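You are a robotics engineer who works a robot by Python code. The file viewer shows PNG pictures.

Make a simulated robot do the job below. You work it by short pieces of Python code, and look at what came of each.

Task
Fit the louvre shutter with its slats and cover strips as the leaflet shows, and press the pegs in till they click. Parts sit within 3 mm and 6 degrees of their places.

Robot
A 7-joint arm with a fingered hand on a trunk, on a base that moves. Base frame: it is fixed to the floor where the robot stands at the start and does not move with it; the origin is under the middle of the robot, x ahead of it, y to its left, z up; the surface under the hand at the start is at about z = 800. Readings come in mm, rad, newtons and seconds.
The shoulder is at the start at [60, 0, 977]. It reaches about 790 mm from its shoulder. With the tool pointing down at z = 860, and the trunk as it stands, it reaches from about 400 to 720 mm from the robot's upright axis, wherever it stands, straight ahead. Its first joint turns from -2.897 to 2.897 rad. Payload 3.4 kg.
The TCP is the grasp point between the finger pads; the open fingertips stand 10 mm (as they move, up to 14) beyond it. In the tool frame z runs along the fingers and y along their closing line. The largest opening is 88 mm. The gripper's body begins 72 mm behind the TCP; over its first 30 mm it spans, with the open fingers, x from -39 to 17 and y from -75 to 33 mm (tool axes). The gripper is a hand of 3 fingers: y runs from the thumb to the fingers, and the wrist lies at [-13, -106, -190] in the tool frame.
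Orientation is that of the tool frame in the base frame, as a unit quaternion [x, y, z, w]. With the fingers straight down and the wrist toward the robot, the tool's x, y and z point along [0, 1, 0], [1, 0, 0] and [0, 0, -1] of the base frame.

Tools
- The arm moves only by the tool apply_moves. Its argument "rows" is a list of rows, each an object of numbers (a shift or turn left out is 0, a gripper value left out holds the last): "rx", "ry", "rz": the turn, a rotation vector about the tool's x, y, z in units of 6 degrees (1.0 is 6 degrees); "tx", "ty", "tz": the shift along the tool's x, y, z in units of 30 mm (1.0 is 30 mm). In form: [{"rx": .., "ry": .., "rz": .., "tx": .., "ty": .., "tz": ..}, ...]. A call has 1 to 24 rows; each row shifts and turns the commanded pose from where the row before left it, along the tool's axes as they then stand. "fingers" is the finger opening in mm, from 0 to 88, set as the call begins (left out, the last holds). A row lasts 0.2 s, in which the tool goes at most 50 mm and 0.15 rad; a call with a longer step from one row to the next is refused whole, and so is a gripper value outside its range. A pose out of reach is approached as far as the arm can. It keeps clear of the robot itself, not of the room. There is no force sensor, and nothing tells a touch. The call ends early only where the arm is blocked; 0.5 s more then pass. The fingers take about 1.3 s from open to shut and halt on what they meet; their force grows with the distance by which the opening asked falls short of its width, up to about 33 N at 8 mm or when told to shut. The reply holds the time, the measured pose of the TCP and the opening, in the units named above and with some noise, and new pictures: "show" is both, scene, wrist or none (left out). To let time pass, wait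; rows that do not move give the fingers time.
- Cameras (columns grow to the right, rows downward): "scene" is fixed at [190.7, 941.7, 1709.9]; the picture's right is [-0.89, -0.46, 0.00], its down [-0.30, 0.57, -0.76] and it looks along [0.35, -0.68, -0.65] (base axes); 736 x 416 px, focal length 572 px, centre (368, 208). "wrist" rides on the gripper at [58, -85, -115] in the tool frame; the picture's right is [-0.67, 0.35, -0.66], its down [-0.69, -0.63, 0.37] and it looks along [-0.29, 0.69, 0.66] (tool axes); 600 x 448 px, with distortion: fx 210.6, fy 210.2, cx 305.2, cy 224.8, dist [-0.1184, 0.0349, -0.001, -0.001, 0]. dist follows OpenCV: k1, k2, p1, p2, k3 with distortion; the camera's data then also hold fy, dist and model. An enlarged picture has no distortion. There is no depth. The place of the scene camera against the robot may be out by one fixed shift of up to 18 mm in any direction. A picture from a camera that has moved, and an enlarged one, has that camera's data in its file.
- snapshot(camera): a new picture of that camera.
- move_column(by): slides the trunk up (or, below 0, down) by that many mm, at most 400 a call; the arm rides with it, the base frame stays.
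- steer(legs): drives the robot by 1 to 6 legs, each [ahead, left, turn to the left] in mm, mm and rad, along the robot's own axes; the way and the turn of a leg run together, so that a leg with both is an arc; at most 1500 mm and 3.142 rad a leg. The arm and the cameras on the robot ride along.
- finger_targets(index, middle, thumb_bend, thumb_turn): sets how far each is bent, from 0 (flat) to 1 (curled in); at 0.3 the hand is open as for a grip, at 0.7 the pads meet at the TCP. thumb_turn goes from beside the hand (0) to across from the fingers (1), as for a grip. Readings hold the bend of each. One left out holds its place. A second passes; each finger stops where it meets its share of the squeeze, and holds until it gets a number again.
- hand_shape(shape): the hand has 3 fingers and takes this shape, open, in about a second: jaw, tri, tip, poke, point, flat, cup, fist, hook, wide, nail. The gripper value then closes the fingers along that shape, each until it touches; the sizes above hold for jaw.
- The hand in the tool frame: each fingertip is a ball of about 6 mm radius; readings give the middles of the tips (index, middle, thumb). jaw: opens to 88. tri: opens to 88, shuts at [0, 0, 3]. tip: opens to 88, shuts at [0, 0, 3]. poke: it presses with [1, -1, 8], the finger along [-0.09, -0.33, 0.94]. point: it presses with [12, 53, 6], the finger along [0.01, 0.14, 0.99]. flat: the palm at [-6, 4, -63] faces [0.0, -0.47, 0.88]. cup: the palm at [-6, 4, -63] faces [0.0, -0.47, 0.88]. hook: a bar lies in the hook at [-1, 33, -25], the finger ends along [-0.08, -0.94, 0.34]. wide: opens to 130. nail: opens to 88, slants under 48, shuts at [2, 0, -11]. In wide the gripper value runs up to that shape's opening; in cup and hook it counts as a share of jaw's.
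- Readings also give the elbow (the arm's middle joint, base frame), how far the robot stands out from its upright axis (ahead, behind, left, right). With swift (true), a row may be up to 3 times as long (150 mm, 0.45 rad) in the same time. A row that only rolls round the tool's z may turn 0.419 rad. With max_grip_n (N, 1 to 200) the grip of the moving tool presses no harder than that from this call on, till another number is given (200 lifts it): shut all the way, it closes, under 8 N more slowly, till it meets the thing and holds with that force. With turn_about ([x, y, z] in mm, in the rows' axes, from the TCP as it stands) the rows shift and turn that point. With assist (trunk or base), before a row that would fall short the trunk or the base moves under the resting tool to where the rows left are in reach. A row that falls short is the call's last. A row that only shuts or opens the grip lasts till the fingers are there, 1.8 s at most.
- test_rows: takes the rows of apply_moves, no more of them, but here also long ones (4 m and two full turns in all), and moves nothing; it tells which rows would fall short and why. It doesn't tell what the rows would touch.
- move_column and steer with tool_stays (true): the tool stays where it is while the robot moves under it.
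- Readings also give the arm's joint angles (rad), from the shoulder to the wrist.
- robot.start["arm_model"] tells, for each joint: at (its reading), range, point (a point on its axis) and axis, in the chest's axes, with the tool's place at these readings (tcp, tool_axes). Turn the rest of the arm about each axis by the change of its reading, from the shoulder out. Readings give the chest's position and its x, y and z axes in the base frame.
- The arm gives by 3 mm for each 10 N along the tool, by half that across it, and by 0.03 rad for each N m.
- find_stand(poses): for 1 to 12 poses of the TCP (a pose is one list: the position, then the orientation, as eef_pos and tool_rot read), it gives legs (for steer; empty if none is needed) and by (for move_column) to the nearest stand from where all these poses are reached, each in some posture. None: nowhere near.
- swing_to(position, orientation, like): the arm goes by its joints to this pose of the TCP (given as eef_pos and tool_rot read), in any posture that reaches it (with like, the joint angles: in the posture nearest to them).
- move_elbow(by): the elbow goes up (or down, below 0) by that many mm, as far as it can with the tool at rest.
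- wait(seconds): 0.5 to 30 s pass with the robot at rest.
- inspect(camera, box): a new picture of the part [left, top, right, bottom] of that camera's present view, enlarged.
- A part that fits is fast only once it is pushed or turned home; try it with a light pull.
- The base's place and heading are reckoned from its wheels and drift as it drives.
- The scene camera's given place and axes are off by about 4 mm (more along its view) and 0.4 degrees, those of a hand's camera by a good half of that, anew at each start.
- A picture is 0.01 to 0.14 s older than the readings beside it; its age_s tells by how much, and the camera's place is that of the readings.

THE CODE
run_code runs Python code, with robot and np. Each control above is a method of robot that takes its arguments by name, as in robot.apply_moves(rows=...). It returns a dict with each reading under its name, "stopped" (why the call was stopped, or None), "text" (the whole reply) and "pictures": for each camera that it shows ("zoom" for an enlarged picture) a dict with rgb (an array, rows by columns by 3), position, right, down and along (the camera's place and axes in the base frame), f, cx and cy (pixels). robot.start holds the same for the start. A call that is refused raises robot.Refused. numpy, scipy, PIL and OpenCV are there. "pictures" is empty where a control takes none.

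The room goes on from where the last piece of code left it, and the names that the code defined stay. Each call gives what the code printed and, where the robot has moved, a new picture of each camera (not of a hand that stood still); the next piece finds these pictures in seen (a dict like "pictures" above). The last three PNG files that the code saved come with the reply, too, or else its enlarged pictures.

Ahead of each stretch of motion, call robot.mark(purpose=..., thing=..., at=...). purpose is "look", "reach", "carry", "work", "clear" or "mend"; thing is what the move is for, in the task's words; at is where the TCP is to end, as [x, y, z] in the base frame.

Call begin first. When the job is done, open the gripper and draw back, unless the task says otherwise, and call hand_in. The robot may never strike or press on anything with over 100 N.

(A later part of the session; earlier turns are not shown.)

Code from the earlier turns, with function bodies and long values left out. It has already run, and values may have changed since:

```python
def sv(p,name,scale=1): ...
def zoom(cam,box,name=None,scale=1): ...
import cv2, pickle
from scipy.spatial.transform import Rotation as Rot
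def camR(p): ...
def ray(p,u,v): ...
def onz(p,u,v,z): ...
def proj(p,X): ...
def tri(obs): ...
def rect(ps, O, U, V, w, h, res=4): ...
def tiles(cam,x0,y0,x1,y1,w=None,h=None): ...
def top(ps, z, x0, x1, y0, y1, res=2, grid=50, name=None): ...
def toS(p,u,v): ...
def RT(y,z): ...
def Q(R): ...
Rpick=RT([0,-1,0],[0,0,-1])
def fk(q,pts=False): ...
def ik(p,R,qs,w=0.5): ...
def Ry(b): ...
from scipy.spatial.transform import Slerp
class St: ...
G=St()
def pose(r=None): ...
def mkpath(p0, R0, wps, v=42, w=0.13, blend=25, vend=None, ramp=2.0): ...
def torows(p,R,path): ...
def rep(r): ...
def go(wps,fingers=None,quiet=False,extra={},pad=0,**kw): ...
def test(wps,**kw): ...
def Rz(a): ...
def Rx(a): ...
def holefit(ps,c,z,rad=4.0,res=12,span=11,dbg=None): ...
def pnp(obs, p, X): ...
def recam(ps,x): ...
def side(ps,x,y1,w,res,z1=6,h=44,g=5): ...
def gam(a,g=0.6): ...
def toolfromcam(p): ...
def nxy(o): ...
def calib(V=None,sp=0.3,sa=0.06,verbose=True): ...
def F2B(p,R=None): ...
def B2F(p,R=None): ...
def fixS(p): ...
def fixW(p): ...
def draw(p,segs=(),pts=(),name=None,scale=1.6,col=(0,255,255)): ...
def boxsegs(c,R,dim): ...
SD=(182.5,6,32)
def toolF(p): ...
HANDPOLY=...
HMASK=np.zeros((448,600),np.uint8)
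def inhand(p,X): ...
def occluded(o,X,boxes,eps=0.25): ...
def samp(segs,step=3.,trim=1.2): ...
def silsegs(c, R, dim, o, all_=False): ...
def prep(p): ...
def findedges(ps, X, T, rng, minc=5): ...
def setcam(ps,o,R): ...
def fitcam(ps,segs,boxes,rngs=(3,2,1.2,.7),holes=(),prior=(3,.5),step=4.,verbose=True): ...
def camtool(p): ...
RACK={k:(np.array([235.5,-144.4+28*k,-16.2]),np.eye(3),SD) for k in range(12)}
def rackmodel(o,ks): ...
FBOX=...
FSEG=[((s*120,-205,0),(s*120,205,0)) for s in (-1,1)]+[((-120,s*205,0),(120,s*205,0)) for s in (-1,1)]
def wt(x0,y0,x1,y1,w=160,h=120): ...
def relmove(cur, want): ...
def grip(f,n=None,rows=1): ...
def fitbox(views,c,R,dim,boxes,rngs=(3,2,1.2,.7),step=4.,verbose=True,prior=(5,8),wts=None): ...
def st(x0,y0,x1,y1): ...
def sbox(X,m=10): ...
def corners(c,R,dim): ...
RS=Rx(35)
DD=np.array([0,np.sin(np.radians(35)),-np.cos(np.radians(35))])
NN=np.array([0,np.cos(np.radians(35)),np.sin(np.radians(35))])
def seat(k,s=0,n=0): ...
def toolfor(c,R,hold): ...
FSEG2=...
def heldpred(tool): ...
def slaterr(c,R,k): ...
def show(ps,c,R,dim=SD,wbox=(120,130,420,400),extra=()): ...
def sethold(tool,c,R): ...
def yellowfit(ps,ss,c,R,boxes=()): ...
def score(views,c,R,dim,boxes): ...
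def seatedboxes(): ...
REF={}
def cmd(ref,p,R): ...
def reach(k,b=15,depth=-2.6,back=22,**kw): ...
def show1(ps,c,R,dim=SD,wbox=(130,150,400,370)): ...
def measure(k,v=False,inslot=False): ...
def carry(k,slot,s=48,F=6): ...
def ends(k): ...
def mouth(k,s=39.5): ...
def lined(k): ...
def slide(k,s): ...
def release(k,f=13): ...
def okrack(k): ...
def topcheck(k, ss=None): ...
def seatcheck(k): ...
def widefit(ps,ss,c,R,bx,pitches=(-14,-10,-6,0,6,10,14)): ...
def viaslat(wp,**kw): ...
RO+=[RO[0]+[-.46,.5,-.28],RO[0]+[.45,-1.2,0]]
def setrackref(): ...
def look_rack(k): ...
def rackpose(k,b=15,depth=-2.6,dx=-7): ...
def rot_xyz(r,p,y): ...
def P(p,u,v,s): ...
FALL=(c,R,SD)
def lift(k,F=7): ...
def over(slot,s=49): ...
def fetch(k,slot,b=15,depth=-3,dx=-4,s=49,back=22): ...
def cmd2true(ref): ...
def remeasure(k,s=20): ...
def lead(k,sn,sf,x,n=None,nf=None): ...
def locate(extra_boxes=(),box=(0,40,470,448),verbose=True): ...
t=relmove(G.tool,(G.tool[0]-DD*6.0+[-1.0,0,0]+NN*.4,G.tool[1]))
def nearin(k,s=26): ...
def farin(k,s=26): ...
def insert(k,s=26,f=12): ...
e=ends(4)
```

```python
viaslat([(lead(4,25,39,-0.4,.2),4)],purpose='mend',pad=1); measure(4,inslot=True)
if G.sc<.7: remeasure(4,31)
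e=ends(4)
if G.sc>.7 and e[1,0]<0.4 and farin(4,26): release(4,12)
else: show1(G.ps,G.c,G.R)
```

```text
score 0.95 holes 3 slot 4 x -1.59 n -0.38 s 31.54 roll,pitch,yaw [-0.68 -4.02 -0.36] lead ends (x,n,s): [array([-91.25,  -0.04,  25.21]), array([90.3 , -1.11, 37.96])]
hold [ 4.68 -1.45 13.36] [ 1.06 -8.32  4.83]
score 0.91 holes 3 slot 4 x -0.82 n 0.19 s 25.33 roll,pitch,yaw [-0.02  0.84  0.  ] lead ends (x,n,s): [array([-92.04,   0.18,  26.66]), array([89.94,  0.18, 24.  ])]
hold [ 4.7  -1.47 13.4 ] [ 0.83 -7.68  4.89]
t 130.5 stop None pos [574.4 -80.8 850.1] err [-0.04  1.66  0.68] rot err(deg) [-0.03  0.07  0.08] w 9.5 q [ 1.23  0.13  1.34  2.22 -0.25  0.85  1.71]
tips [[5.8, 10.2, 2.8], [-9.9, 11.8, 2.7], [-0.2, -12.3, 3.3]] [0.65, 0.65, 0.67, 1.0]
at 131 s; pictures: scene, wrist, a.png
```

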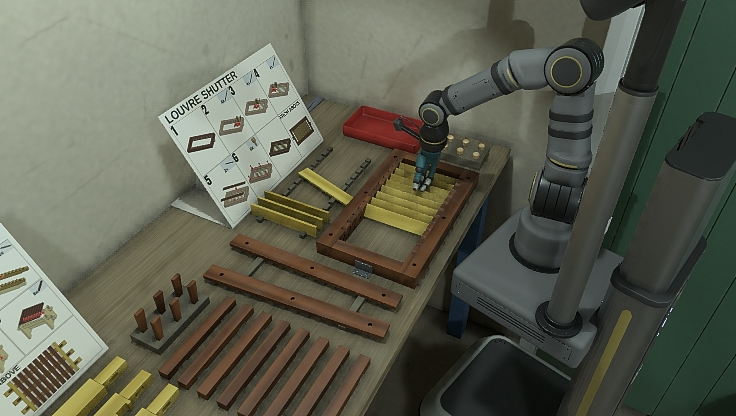

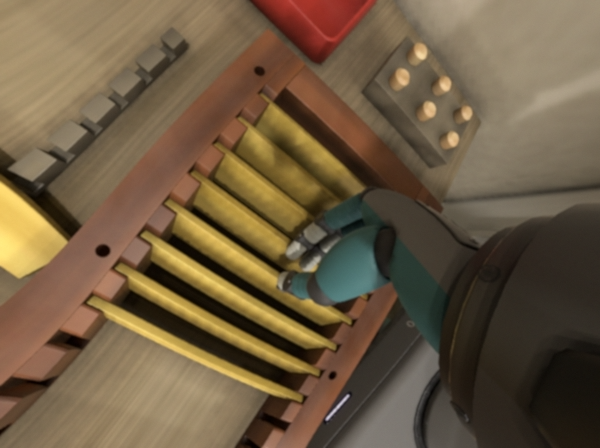

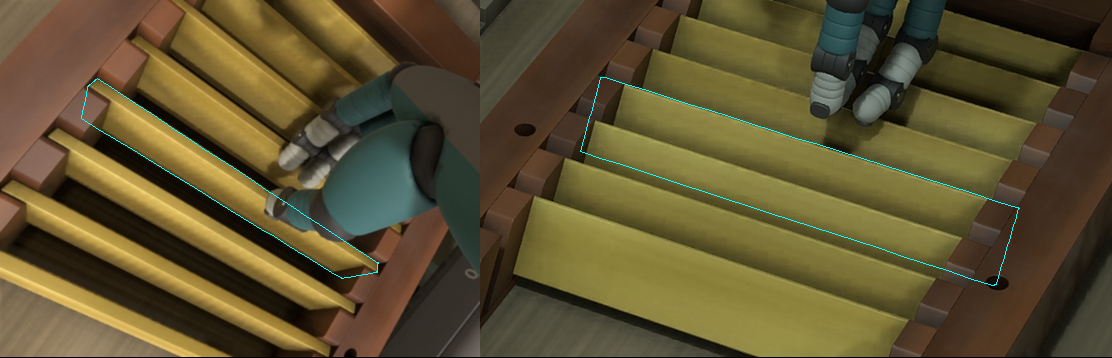

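```python
def RA(yaw): return Rz(yaw)@RT([0,1,0],[0,0,-1])
c,R,_=FALL
RF_=RA(-17.8); pf=np.array([c[0],c[1],-17.5])
setrackref()
h=cmd('rack',pf+[0,0,24],RF_); hi=cmd('rack',pf+[-5,0,70],RF_)
wps=[(G.cp+G.RF@(-DD*12+[0,0,10]),G.cR,20),(*F2B([70,-50,75],Rx(15)@RA(-140))),(*F2B([160,-15,80],RA(-75))),hi,(*h,16)]
wps=[tuple(w) for w in wps]
test(wps,blend=[10,40,40,20],w=0.14)
pth=mkpath(G.cp,G.cR,wps,blend=[10,40,40,20],w=0.14); rows=torows(G.cp,G.cR,pth); print(len(rows))
# coarse test of the whole way
print(robot.test_rows(rows=torows(G.cp,G.cR,pth[1::2]+[pth[-1]]))['text'])
```

```text
Traceback (most recent call last):
  File "code65", line 7
    wps=[(G.cp+G.RF@(-DD*12+[0,0,10]),G.cR,20),(*F2B([70,-50,75],Rx(15)@RA(-140))),(*F2B([160,-15,80],RA(-75))),hi,(*h,16)]
                                                ^^^^^^^^^^^^^^^^^^^^^^^^^^^^^^^^^
SyntaxError: cannot use starred expression here
at 131 s; pictures: none, as the robot has not moved
```

```python
def RA(yaw): return Rz(yaw)@RT([0,1,0],[0,0,-1])
c,R,_=FALL
RF_=RA(-17.8); pf=np.array([c[0],c[1],-17.5])
setrackref()
h=cmd('rack',pf+[0,0,24],RF_); hi=cmd('rack',pf+[-5,0,70],RF_)
wps=[(G.cp+G.RF@(-DD*12+[0,0,10]),G.cR,20),F2B([70,-50,75],Rx(15)@RA(-140)),F2B([160,-15,80],RA(-75)),hi,(*h,16)]
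kw=dict(blend=[10,40,40,20],w=0.14)
pth=mkpath(G.cp,G.cR,wps,**kw); print(len(pth))
def ctest(pth):
    n=int(np.ceil(len(pth)/23)); print(robot.test_rows(rows=torows(G.cp,G.cR,pth[n-1::n]+[pth[-1]]))['text'])
ctest(pth)
```

```text
27
every row is in reach
fingertips at the last pose, as now bent (base frame): [[792.0, -5.0, 838.0], [806.0, -9.0, 838.0], [790.0, -30.0, 838.0]]
at 131 s; pictures: scene, wrist
```

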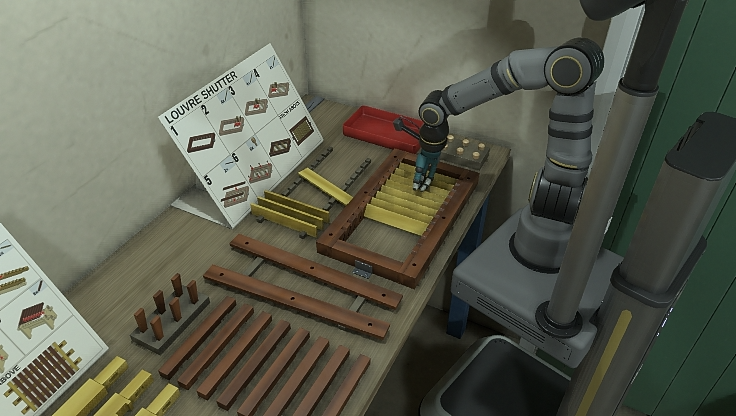

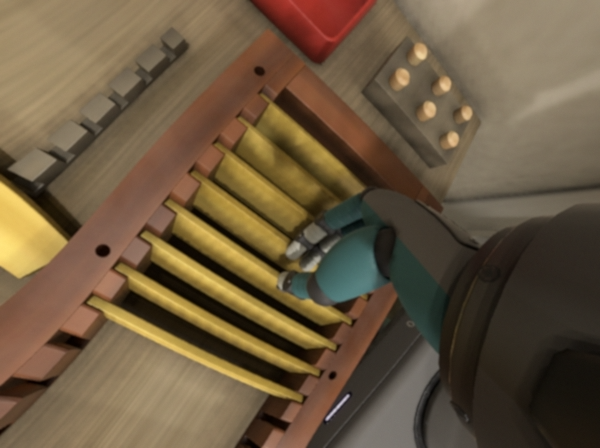

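```python
t=G.cp+G.RF@(-DD*12+[0,0,16]); robot.mark(purpose='clear',thing='slat',at=t.tolist())
go([(t,G.cR,20)],ramp=1,quiet=True)
wps=[F2B([70,-50,75],Rx(15)@RA(-140)),F2B([160,-15,70],RA(-75)),cmd('rack',pf+[-5,0,55],RF_),(*h,20)]
kw=dict(blend=[40,40,20],w=0.147,ramp=1.2); print(len(mkpath(G.cp,G.cR,wps,**kw)))
robot.mark(purpose='mend',thing='fallen slat',at=h[0].tolist())
go(wps,fingers=46,**kw); G.open=46
```

```text
23
23 rows t 136.9 stop None pos [794.7 -18.2 839.8] err [ 0.57 -0.23 -1.08] rot err(deg) [ 0.04 -0.14 -0.09] w 44.5 q [ 0.45  1.41  1.48  0.99 -0.82  1.25 -1.06]
at 137 s; pictures: scene, wrist
```

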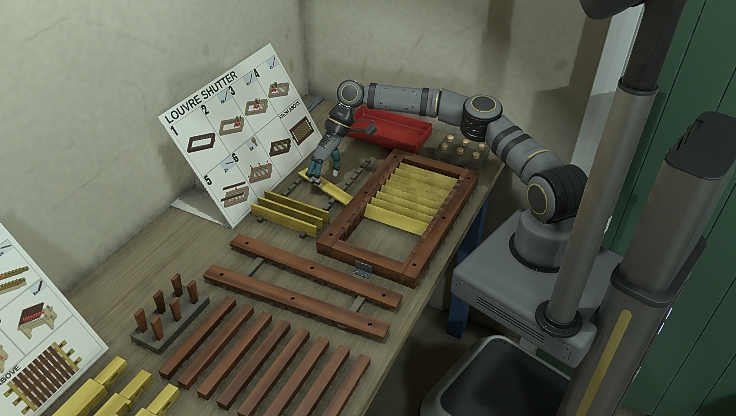

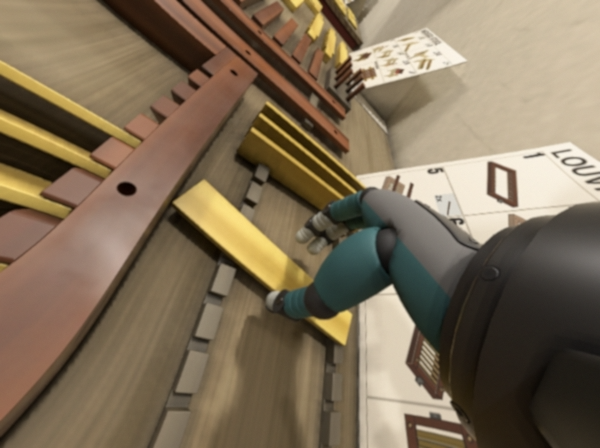

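```python
print(G.r['elbow'],G.r['fingertips'])
def setmask(wide):
    global HMASK
    P=HANDPOLY if not wide else np.array([(292,232),(316,205),(372,183),(470,230),(600,195),(600,448),(474,448),(436,388),(428,345),(388,292),(330,322),(290,322),(262,312),(262,288),(300,285),(315,262),(300,250)],np.int32)
    HMASK=np.zeros((448,600),np.uint8); cv2.fillPoly(HMASK,[P],1)
setmask(True)
ps,hs=locate([FALL]+seatedboxes(),box=(0,20,400,448)); tool=camtool(ps[0]); print(tool[0],B2F(G.cp),np.degrees(Rot.from_matrix(tool[1]@RF_.T).as_rotvec()))
ss=st(*sbox(corners(*FALL),10))
c,R=fitbox([ps,ss],*FALL,FBOX+list(RACK.values()),rngs=(3,2,1,.7)); print(c,Rot.from_matrix(R).as_euler('xyz',degrees=True)); FALL=(c,R,SD)
G.tool=tool;G.ps=ps
show(ps,c,R,extra=FSEG2)
```

```text
[468.8, -177.2, 1017.3] [[5.2, 28.1, 2.7], [-8.8, 29.1, 3.4], [-0.2, -29.2, 3.1]]
by holes [-1.38 -1.76 -0.04] [-0.05  0.07  0.01]
cam [0.35 0.01 0.  ] [-0.02  0.17 -0.  ] n 139 inl 135 med 0.05 holes [ 0.   -0.    0.02  0.02]
[212.06  -0.45   6.31] [212.62   1.72   7.2 ] [0.4  0.79 0.  ]
box [ 0.39 -0.27 -0.19] [-0.08  0.13 -0.08] [(108, 107), (107, 96)]
[214.51   1.82 -20.18] [ 90.26   0.05 -17.9 ]
at 137 s; pictures: a.png, b.png
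```

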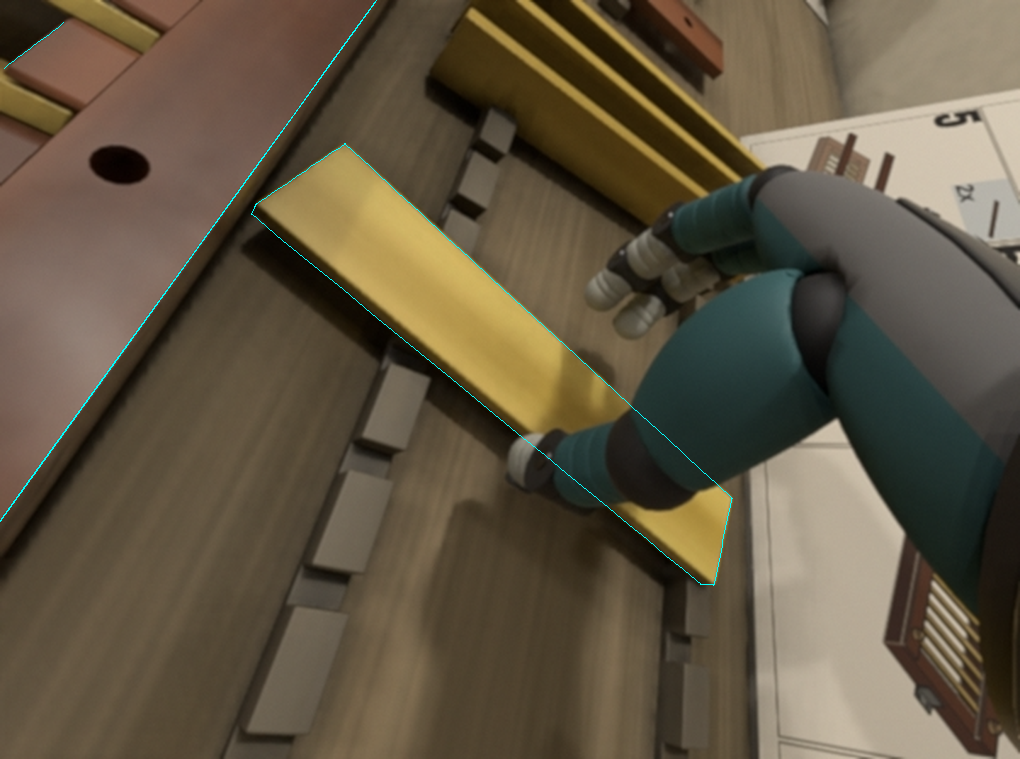

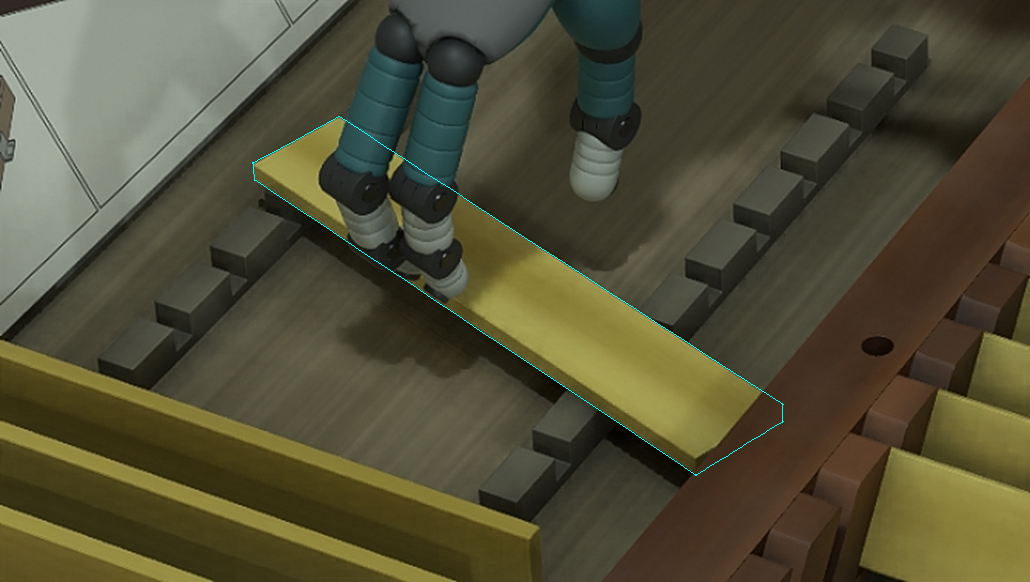

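```python
t=relmove(G.tool,(np.array([c[0],c[1],-17.5]),RA(-17.9)))
robot.mark(purpose='mend',thing='fallen slat',at=t[0].tolist())
go([(*t,10)],ramp=1.2)
ps,hs=locate([FALL]+seatedboxes(),box=(0,20,400,448),verbose=False); G.tool=camtool(ps[0]); print(G.tool[0],len(hs))
REF['rack2']=(G.cp.copy(),G.cR.copy())+G.tool
if abs(G.tool[0][2]+17.5)<1.3:
    grip(0,7,rows=2)
    ps,hs=locate([FALL]+seatedboxes(),box=(0,20,400,448),verbose=False); G.tool=camtool(ps[0]); ss=st(*sbox(corners(*FALL),10))
    c,R=fitbox([ps,ss],*FALL,FBOX+list(RACK.values()),rngs=(4,2,1,.7)); sethold(G.tool,c,R); show(ps,c,R)
```

```text
4 rows t 138.1 stop None pos [796.6 -16.3 816.2] err [ 0.02 -0.61 -0.87] rot err(deg) [0.24 0.1  0.01] w 44.5 q [ 0.45  1.44  1.46  1.02 -0.83  1.19 -1.07]
[214.07   1.91 -16.19] 2
at 138 s; pictures: scene, wrist, 1258_zoom.png, 1259_zoom.png, 1260_zoom.png
```

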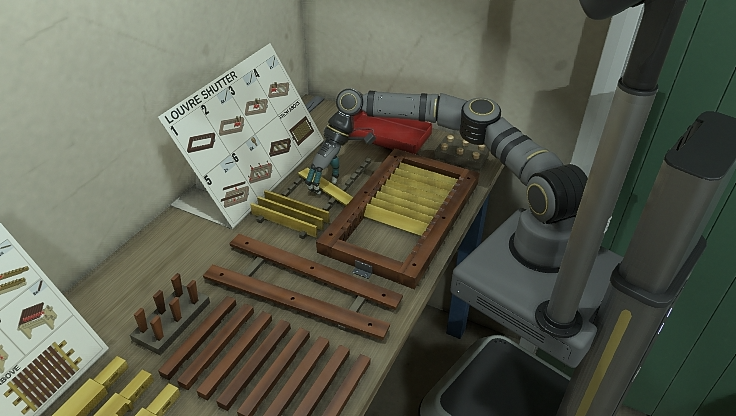

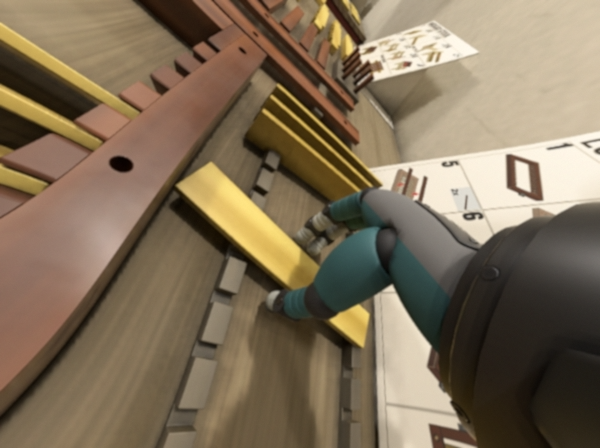

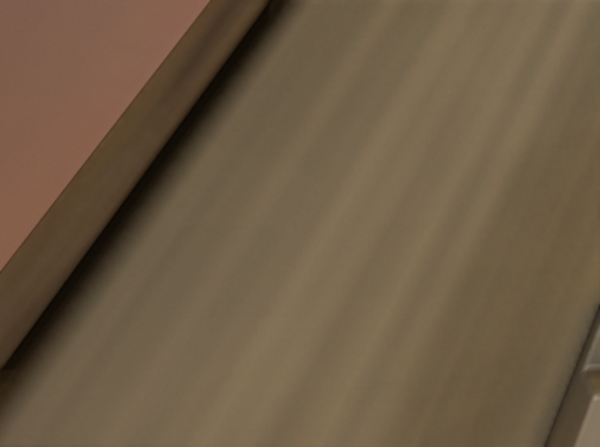

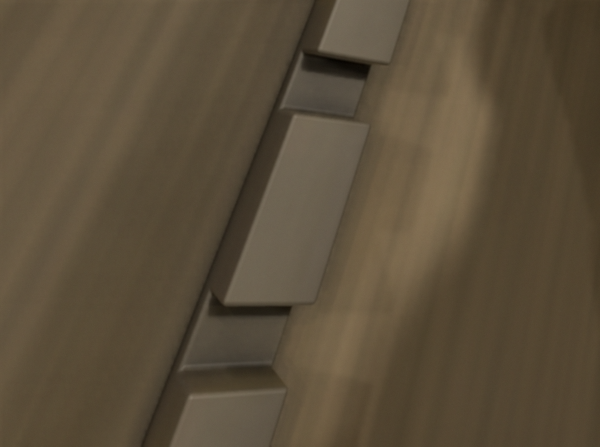

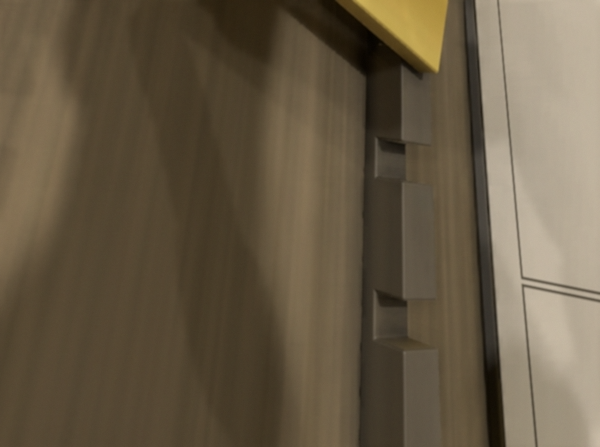

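```python
c,R,_=FALL
fitcam(ps,FSEG2+[(c+R@a,c+R@b) for a,b in silsegs(c,R,SD,ps[0]['position'])],[FALL]+FBOX+list(RACK.values())+seatedboxes(),rngs=(2,1,.7),holes=hs)
G.tool=camtool(ps[0]); print(G.tool[0],np.degrees(Rot.from_matrix(G.tool[1]@RA(-17.9).T).as_rotvec()))
tips=[(G.tool[0]+G.tool[1]@np.array(t),6) for t in G.r['fingertips']]; print(tips)
z=fixS(zoom('scene',[300,168,348,200])); draw(z,[(c+R@a,c+R@b) for a,b in silsegs(c,R,SD,z['position'])],tips,'a.png',1.2)
```

```text
cam [ 0.01 -0.04 -0.04] [ 0.01  0.02 -0.  ] n 231 inl 226 med 0.05 holes [ 0.02 -0.    0.03  0.01]
[214.06   1.9  -16.24] [0.07 0.35 0.08]
[(array([217.69,  30.24, -18.93]), 6), (array([231.32,  26.91, -19.72]), 6), (array([205.29, -25.96, -19.32]), 6)]
at 138 s; pictures: a.png
```

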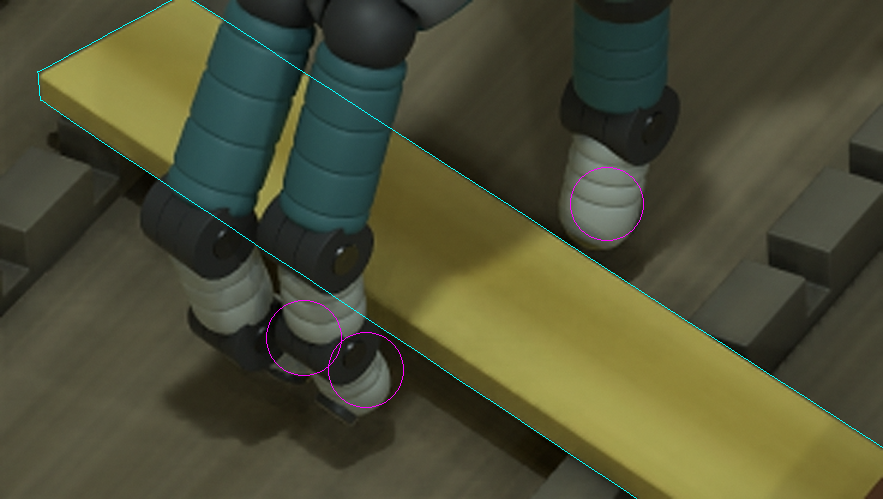

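```python
REF['rack2']=(G.cp.copy(),G.cR.copy())+G.tool
grip(0,7,rows=2); G.open=0
G.hold=(G.tool[1].T@(c-G.tool[0]),G.tool[1].T@R)
t=G.cp+[2,0,48]; robot.mark(purpose='carry',thing='fallen slat',at=t.tolist())
go([(G.cp+[1,0,10],G.cR,6),(t,G.cR,16)],blend=1,ramp=1.5)
tool=cmd2true('rack2'); c,R=heldpred(tool)
ps,hs=locate([(c,R,(195,12,40))]+seatedboxes(),box=(0,20,400,448),verbose=False); G.tool=camtool(ps[0]); c,R=heldpred(G.tool); ss=st(*sbox(corners(c,R,SD),10))
c,R=fitbox([ps,ss],c,R,SD,FBOX+list(RACK.values()),rngs=(8,4,2,1,.7)); sethold(G.tool,c,R); print(G.r['fingertips'],Rot.from_matrix(R).as_euler('xyz',degrees=True)); show1(ps,c,R)
```

```text
t 139.5 stop None pos [796.5 -16.3 816.3] err [-0.08 -0.61 -0.77] rot err(deg) [0.35 0.08 0.01] w 26.7 q [ 0.45  1.44  1.46  1.02 -0.83  1.19 -1.07]
tips [[4.7, 20.3, 3.9], [-11.1, 21.3, 2.8], [0.1, -19.9, 3.1]] [0.57, 0.57, 0.58, 1.0]
6 rows t 141.2 stop None pos [799.6 -14.2 866. ] err [1.02 1.49 0.93] rot err(deg) [ 0.35  0.08 -0.1 ] w 27.4 q [ 0.41  1.35  1.48  0.95 -0.79  1.28 -1.05]
box [0.21 0.72 1.37] [-0.34  1.38 -0.44] [(101, 100), (128, 114)]
hold [-0.45  0.82  2.56] [-16.08 118.03 119.1 ]
[[5.7, 20.3, 3.7], [-10.5, 20.1, 2.8], [0.1, -19.9, 3.1]] [ 89.55   1.21 -18.4 ]
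at 141 s; pictures: scene, wrist, a.png
```

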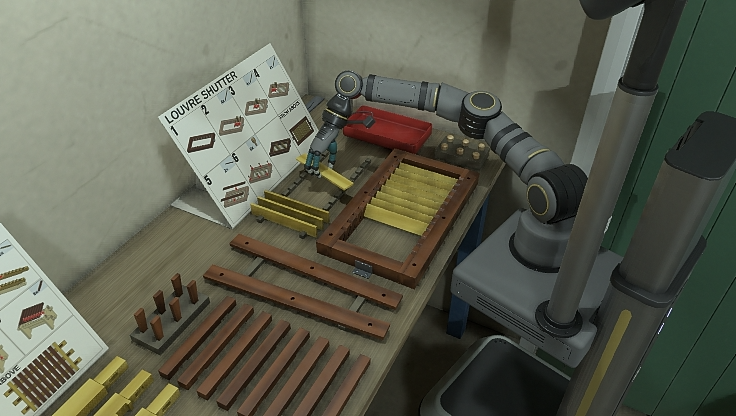

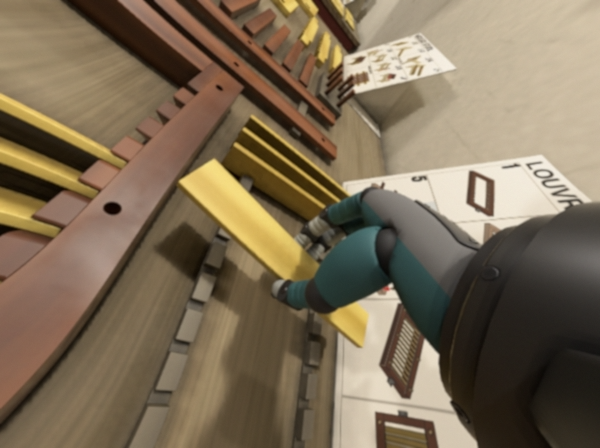

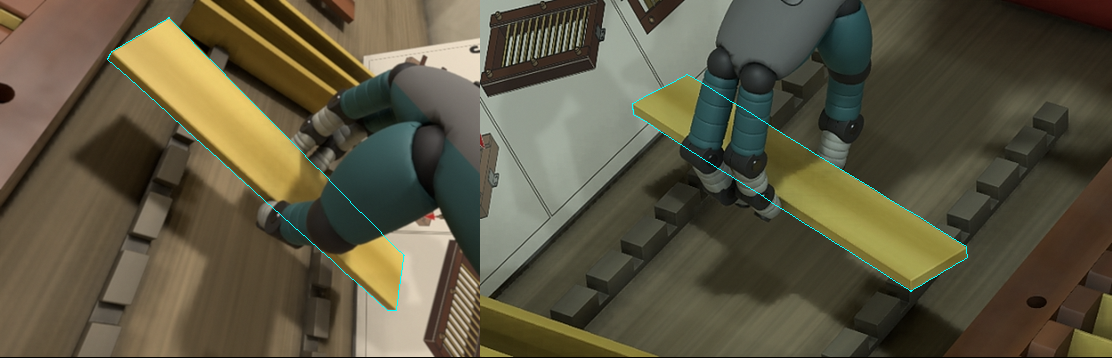

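```python
REF['frame']=(G.cp.copy(),G.cR.copy())+G.tool
pre=cmd('frame',*toolfor(seat(8,52,.2),RS,G.hold)); hi=cmd('frame',*toolfor(seat(8,78,.6),RS,G.hold))
mid=cmd('frame',*toolfor(np.array([150,10,62.]),rot_xyz(75,0,-12),G.hold))
wps=[(*mid,30),(*hi,32),(*pre,10)]; kw=dict(blend=[40,12],w=0.1)
ctest(mkpath(G.cp,G.cR,wps,**kw))
robot.mark(purpose='carry',thing='fallen slat',at=pre[0].tolist())
go(wps,pad=1,**kw); print(G.r['elbow']); measure(8,v=True); show1(G.ps,G.c,G.R)
```

```text
every row is in reach
fingertips at the last pose, as now bent (base frame): [[577.0, 30.0, 846.0], [592.0, 31.0, 846.0], [582.0, 7.0, 879.0]]
16 rows t 144.5 stop None pos [580.6  20.6 864.3] err [-0.83  0.23  0.47] rot err(deg) [ 0.01  0.24 -0.11] w 26.9 q [ 0.41  0.8   1.39  1.93 -1.02  1.46 -0.5 ]
[424.4, -131.7, 1151.7]
by holes [-0.64  0.38 -0.05] [-0.04  0.14 -0.03]
cam [0.24 0.13 0.24] [ 0.01  0.05 -0.03] n 342 inl 311 med 0.08 holes [-0.01  0.08  0.23 -0.06 -0.07 -0.06  0.03  0.01]
score 0.80 holes 4 slot 8 x -0.58 n 1.69 s 52.81 roll,pitch,yaw [-0.81  1.42 -0.51] lead ends (x,n,s): [array([-91.95,   2.3 ,  55.07]), array([89.99,  0.64, 50.56])]
hold [-0.48  0.56  2.42] [-18.02 117.51 120.02]
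at 145 s; pictures: scene, wrist, a.png
```

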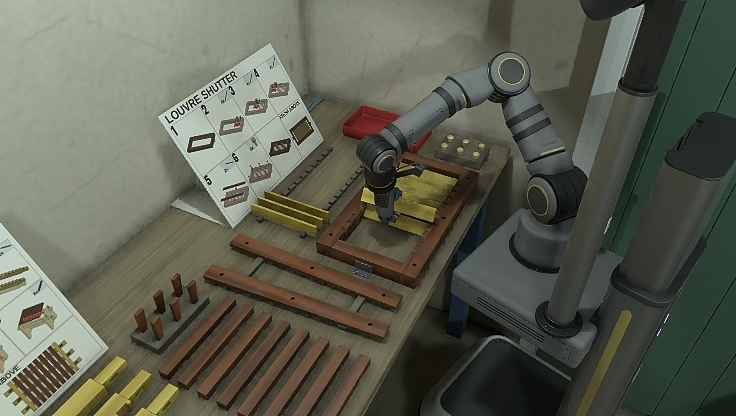

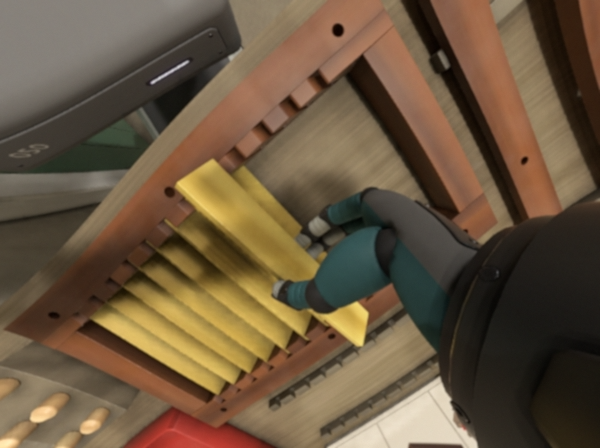

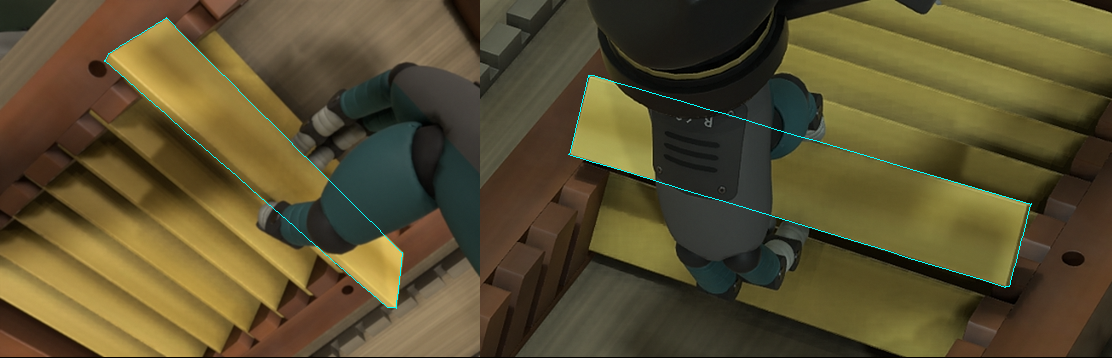

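```python
def handboxes(tool):
    p,R=tool; return [(p+R@[-3,0,-45],R,(44,90,100)),(p+R@[-10,-50,-130],R,(90,130,130))]
_measure=measure
def measure(k,v=False,inslot=False):
    G.socc=handboxes(cmd2true('frame')) if G.wide else None; _measure(k,v,inslot); G.socc=None
G.wide=True
viaslat([(lead(8,37.5,45,1.2,-.2,0),5)],pad=1); measure(8)
e=ends(8)
if G.sc>.7 and abs(e[0,1]+.6)<1.5:
    viaslat([(lead(8,33,43,1.5,-.3,0),3),(lead(8,26.7,40,1.5,0,0),4),(lead(8,26,39.5,-.3,.2),2.5)],pad=1); measure(8,inslot=True)
show1(G.ps,G.c,G.R)
```

```text
score 0.81 holes 4 slot 8 x 0.66 n 0.48 s 40.94 roll,pitch,yaw [-0.12 -2.04  0.05] lead ends (x,n,s): [array([-89.71,   0.36,  37.71]), array([92.18,  0.54, 44.19])]
hold [-0.58  0.42  2.21] [-18.28 117.26 120.2 ]
score 0.81 holes 4 slot 8 x -1.37 n -0.41 s 32.28 roll,pitch,yaw [ 0.23 -5.84 -0.78] lead ends (x,n,s): [array([-90.26,   0.9 ,  23.11]), array([90.78, -1.62, 41.61])]
hold [-0.44  0.46  2.3 ] [-17.7  116.37 118.7 ]
at 147 s; pictures: scene, wrist, a.png
```

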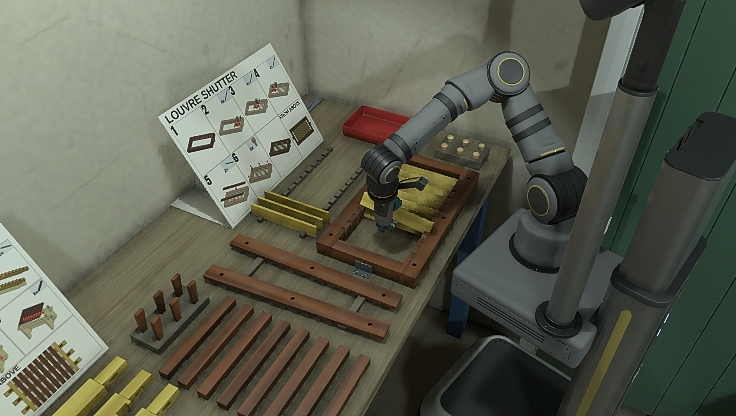

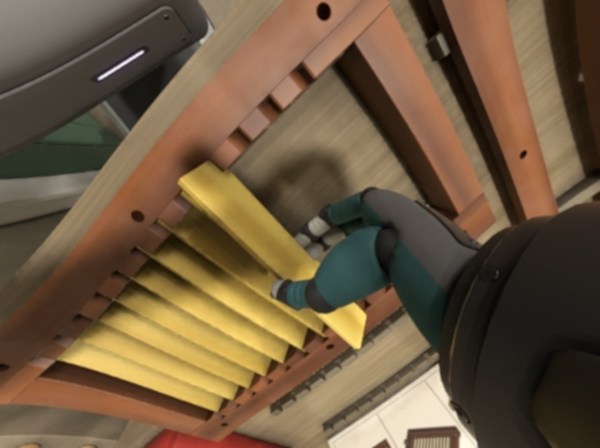

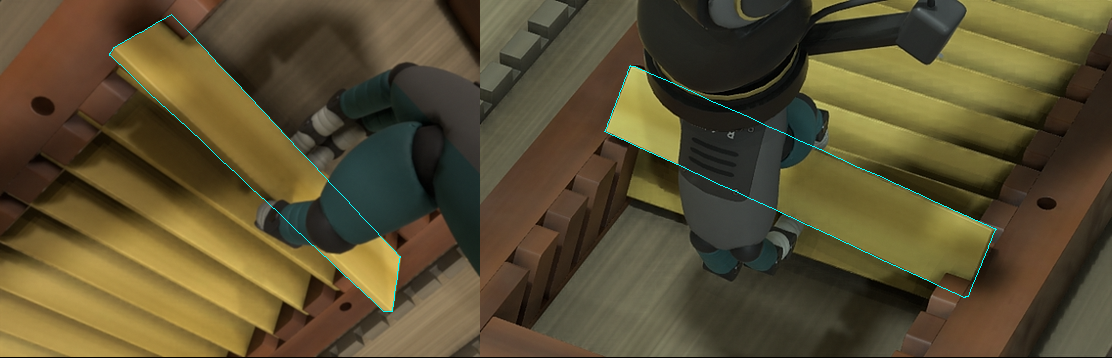

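```python
viaslat([(lead(8,23.5,38,-.1,.5,0.2),2.5),(lead(8,23,24,-.4,.5,.3),3.5)],pad=1); measure(8,inslot=True); show1(G.ps,G.c,G.R)
print([G.tool[0]+G.tool[1]@t for t in G.r['fingertips']])
```

```text
score 0.68 holes 3 slot 8 x -0.50 n 1.03 s 24.03 roll,pitch,yaw [-0.62 -0.56 -0.38] lead ends (x,n,s): [array([-91.34,   1.46,  23.14]), array([90.65,  0.26, 24.92])]
hold [-0.63  0.38  2.34] [-17.85 115.55 119.19]
[array([ -6.86,  63.84, -12.17]), array([  8.2 ,  64.68, -11.53]), array([-2.39, 41.04, 20.68])]
at 148 s; pictures: scene, wrist, a.png
```

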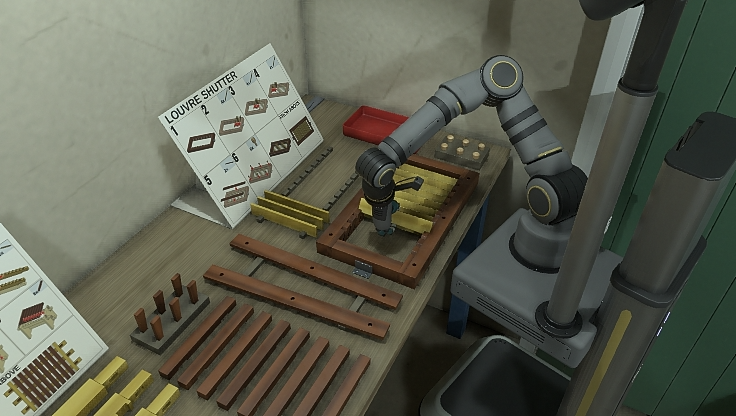

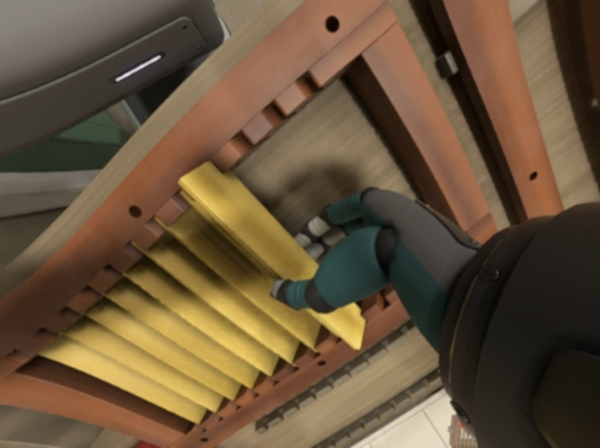

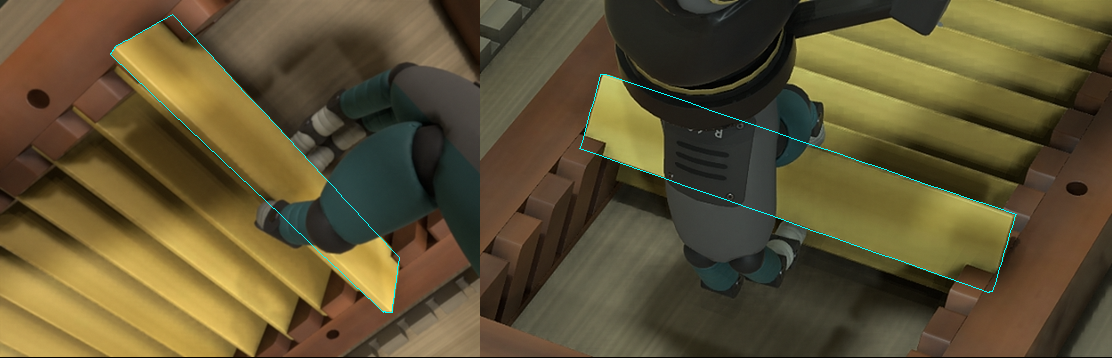

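```python
t=G.cp+G.RF@(NN*17); robot.mark(purpose='clear',thing='fallen slat',at=t.tolist())
grip(43); G.open=43
go([(t,G.cR,5)],ramp=1.2,pad=1)
seatcheck(8); REF['frame']=(G.cp.copy(),G.cR.copy())+camtool(G.ps[0])
```

```text
t 149.6 stop None pos [582.8  36.  840. ] err [1.53 0.28 0.29] rot err(deg) [-0.2   0.12  0.04] w 40.6 q [ 0.33  0.83  1.33  1.94 -1.06  1.4  -0.45]
tips [[5.3, 27.0, 3.6], [-8.5, 28.1, 2.8], [0.5, -27.6, 2.8]] [0.5, 0.5, 0.52, 1.0]
6 rows t 151.1 stop None pos [582.2  51.6 851.8] err [0.89 1.96 2.33] rot err(deg) [-0.2   0.12  0.04] w 41.2 q [ 0.29  0.84  1.35  1.91 -1.05  1.44 -0.43]
at 151 s; pictures: scene, wrist, a.png
```

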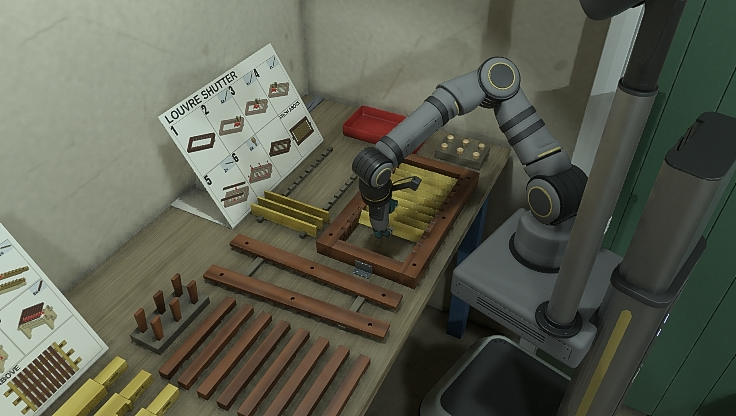

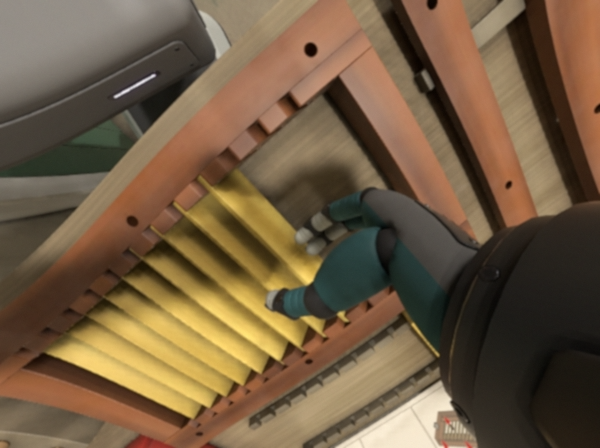

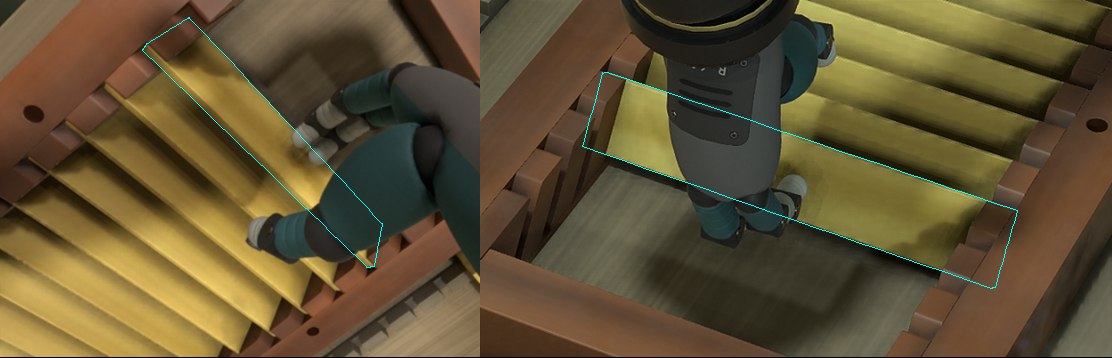

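```python
setmask(False); G.wide=False
p,R=rackpose(9,12,-3,-5); setrackref()
g=cmd('rack',p,R); up=cmd('rack',p+[-4,0,48],R); low=cmd('rack',p+[0,0,16],R)
fa=np.array([0,.6,.8]); cur=cmd2true('frame')
m1=cur[1]@Rot.from_rotvec(fa*0.25).as_matrix(); m2=Slerp([0,1],Rot.from_matrix([cur[1]@Rot.from_rotvec(fa*1.5).as_matrix(),R@Rot.from_rotvec(-fa*1.3).as_matrix()]))(0.5).as_matrix()
print(m2)
wps=[(*cmd('frame',cur[0]+[0,8,52],cur[1]@Rot.from_rotvec(fa*0.15).as_matrix()),25),F2B([120,95,75],m2),up,(*low,25),(*g,12)]
kw=dict(blend=[14,50,14,1],w=0.147,ramp=1.3); pth=mkpath(G.cp,G.cR,wps,**kw); print(len(pth)); ctest(pth)
# lowest point of fingers and camera over the frame's top along the way
for P_,R_ in pth[::2]:
    pf_,Rf_=B2F(P_,R_); print(pf_,np.array([(pf_+Rf_@np.array(t))[2] for t in ([-9,28,3],[-12,42,-28],[0,-28,3],[58,-85,-115])]))
```

```text
[[ 0.16  0.85 -0.5 ]
 [ 0.88 -0.35 -0.32]
 [-0.44 -0.39 -0.81]]
27
every row is in reach
fingertips at the last pose, as now bent (base frame): [[816.0, 60.0, 831.0], [802.0, 60.0, 828.0], [813.0, 116.0, 828.0]]
[-0.41 70.13 25.2 ] [  1.13   8.23  46.02 159.74]
[ 5.18 77.24 66.23] [ 42.96  50.49  86.8  196.78]
[26.8  80.81 69.36] [ 48.04  56.82  88.95 192.02]
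[48.8  84.16 70.7 ] [ 51.89  62.76  88.48 185.78]
[70.81 87.51 72.03] [ 56.12  69.74  87.34 180.57]
[92.77 90.75 72.53] [ 59.75  76.71  84.78 176.26]
[113.95  93.68  71.47] [ 61.83  82.56  80.2  172.67]
[134.55  96.35  68.93] [ 62.16  86.63  74.03 170.04]
[154.8   98.78  64.98] [ 60.49  88.23  66.65 168.25]
[174.79 101.02  59.71] [ 56.69  86.77  58.51 167.01]
[194.51 103.18  54.2 ] [ 51.61  82.75  51.1  166.87]
[214.25 105.35  48.52] [ 45.25  76.02  44.68 167.39]
[228.94 106.53  14.02] [  9.93  39.9   10.28 136.45]
[228.99 106.53  -2.3 ] [ -6.4   23.57  -6.04 120.12]
at 151 s; pictures: scene, wrist
```

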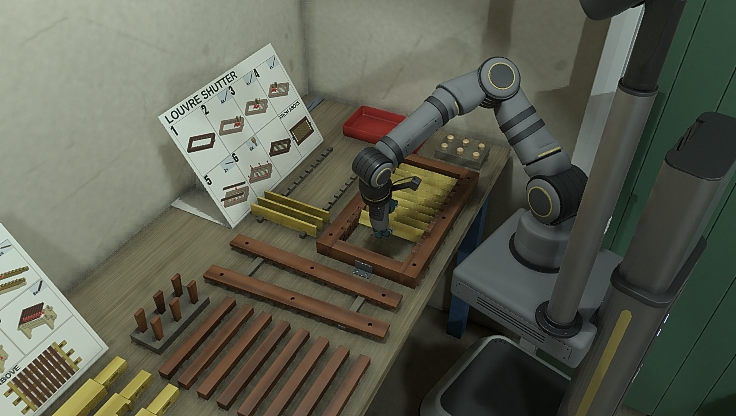

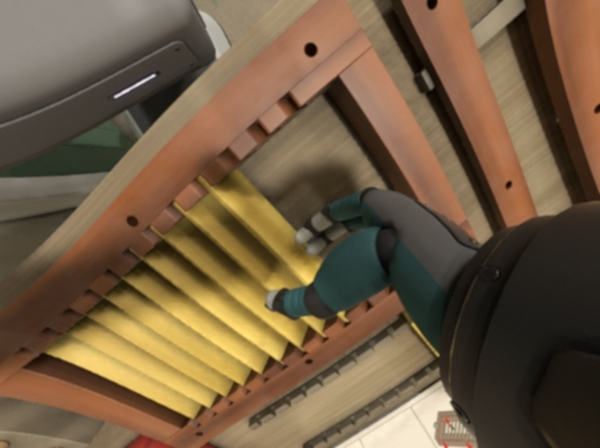

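```python
kw=dict(blend=[14,50,14],w=0.149,ramp=1.0); wps=wps[:4]; wps[0]=(*wps[0][:2],30); print(len(mkpath(G.cp,G.cR,wps,**kw)))
robot.mark(purpose='reach',thing='next slat',at=g[0].tolist())
go(wps,fingers=14,**kw); G.open=14
def look_rack(k):
    ps=wt(40,150,440,448); ks=[j for j in RACK if k-3<=j<=k+4]
    fitcam(ps,rackmodel(ps[0]['position'],ks)+FSEG,list(RACK.values())+FBOX,verbose=True,rngs=(4,3,2,1.2,.7))
    G.tool=camtool(ps[0]); G.ps=ps; REF['rack']=(G.cp.copy(),G.cR.copy())+G.tool; RO.append(G.tool[0]-B2F(G.cp)); setrackref()
    print('tool rel. slat',G.tool[0]-[235.5,-144.4+28*k,0],np.degrees(Rot.from_matrix(G.tool[1]@Rpick.T).as_rotvec()),'offset',RO[-1])
look_rack(9); show1(G.ps,*RACK[9][:2],wbox=(100,150,440,420)); print(G.r['elbow'])
```

```text
25
25 rows t 157.0 stop None pos [811.3  88.7 847.1] err [ 0.47  1.91 -0.33] rot err(deg) [-0.09  0.4   0.34] w 14.9 q [-0.53  1.22  0.57  0.56 -1.2   1.68  2.25]
cam [ 2.69 -0.83 -2.22] [ 0.01  0.43 -0.06] n 453 inl 402 med 0.11 holes []
tool rel. slat [-4.71 -0.86 12.1 ] [ -1.92 -11.93  -1.93] offset [ 1.8   0.21 -1.59]
[490.1, 47.6, 1038.4]
at 157 s; pictures: scene, wrist, a.png
```

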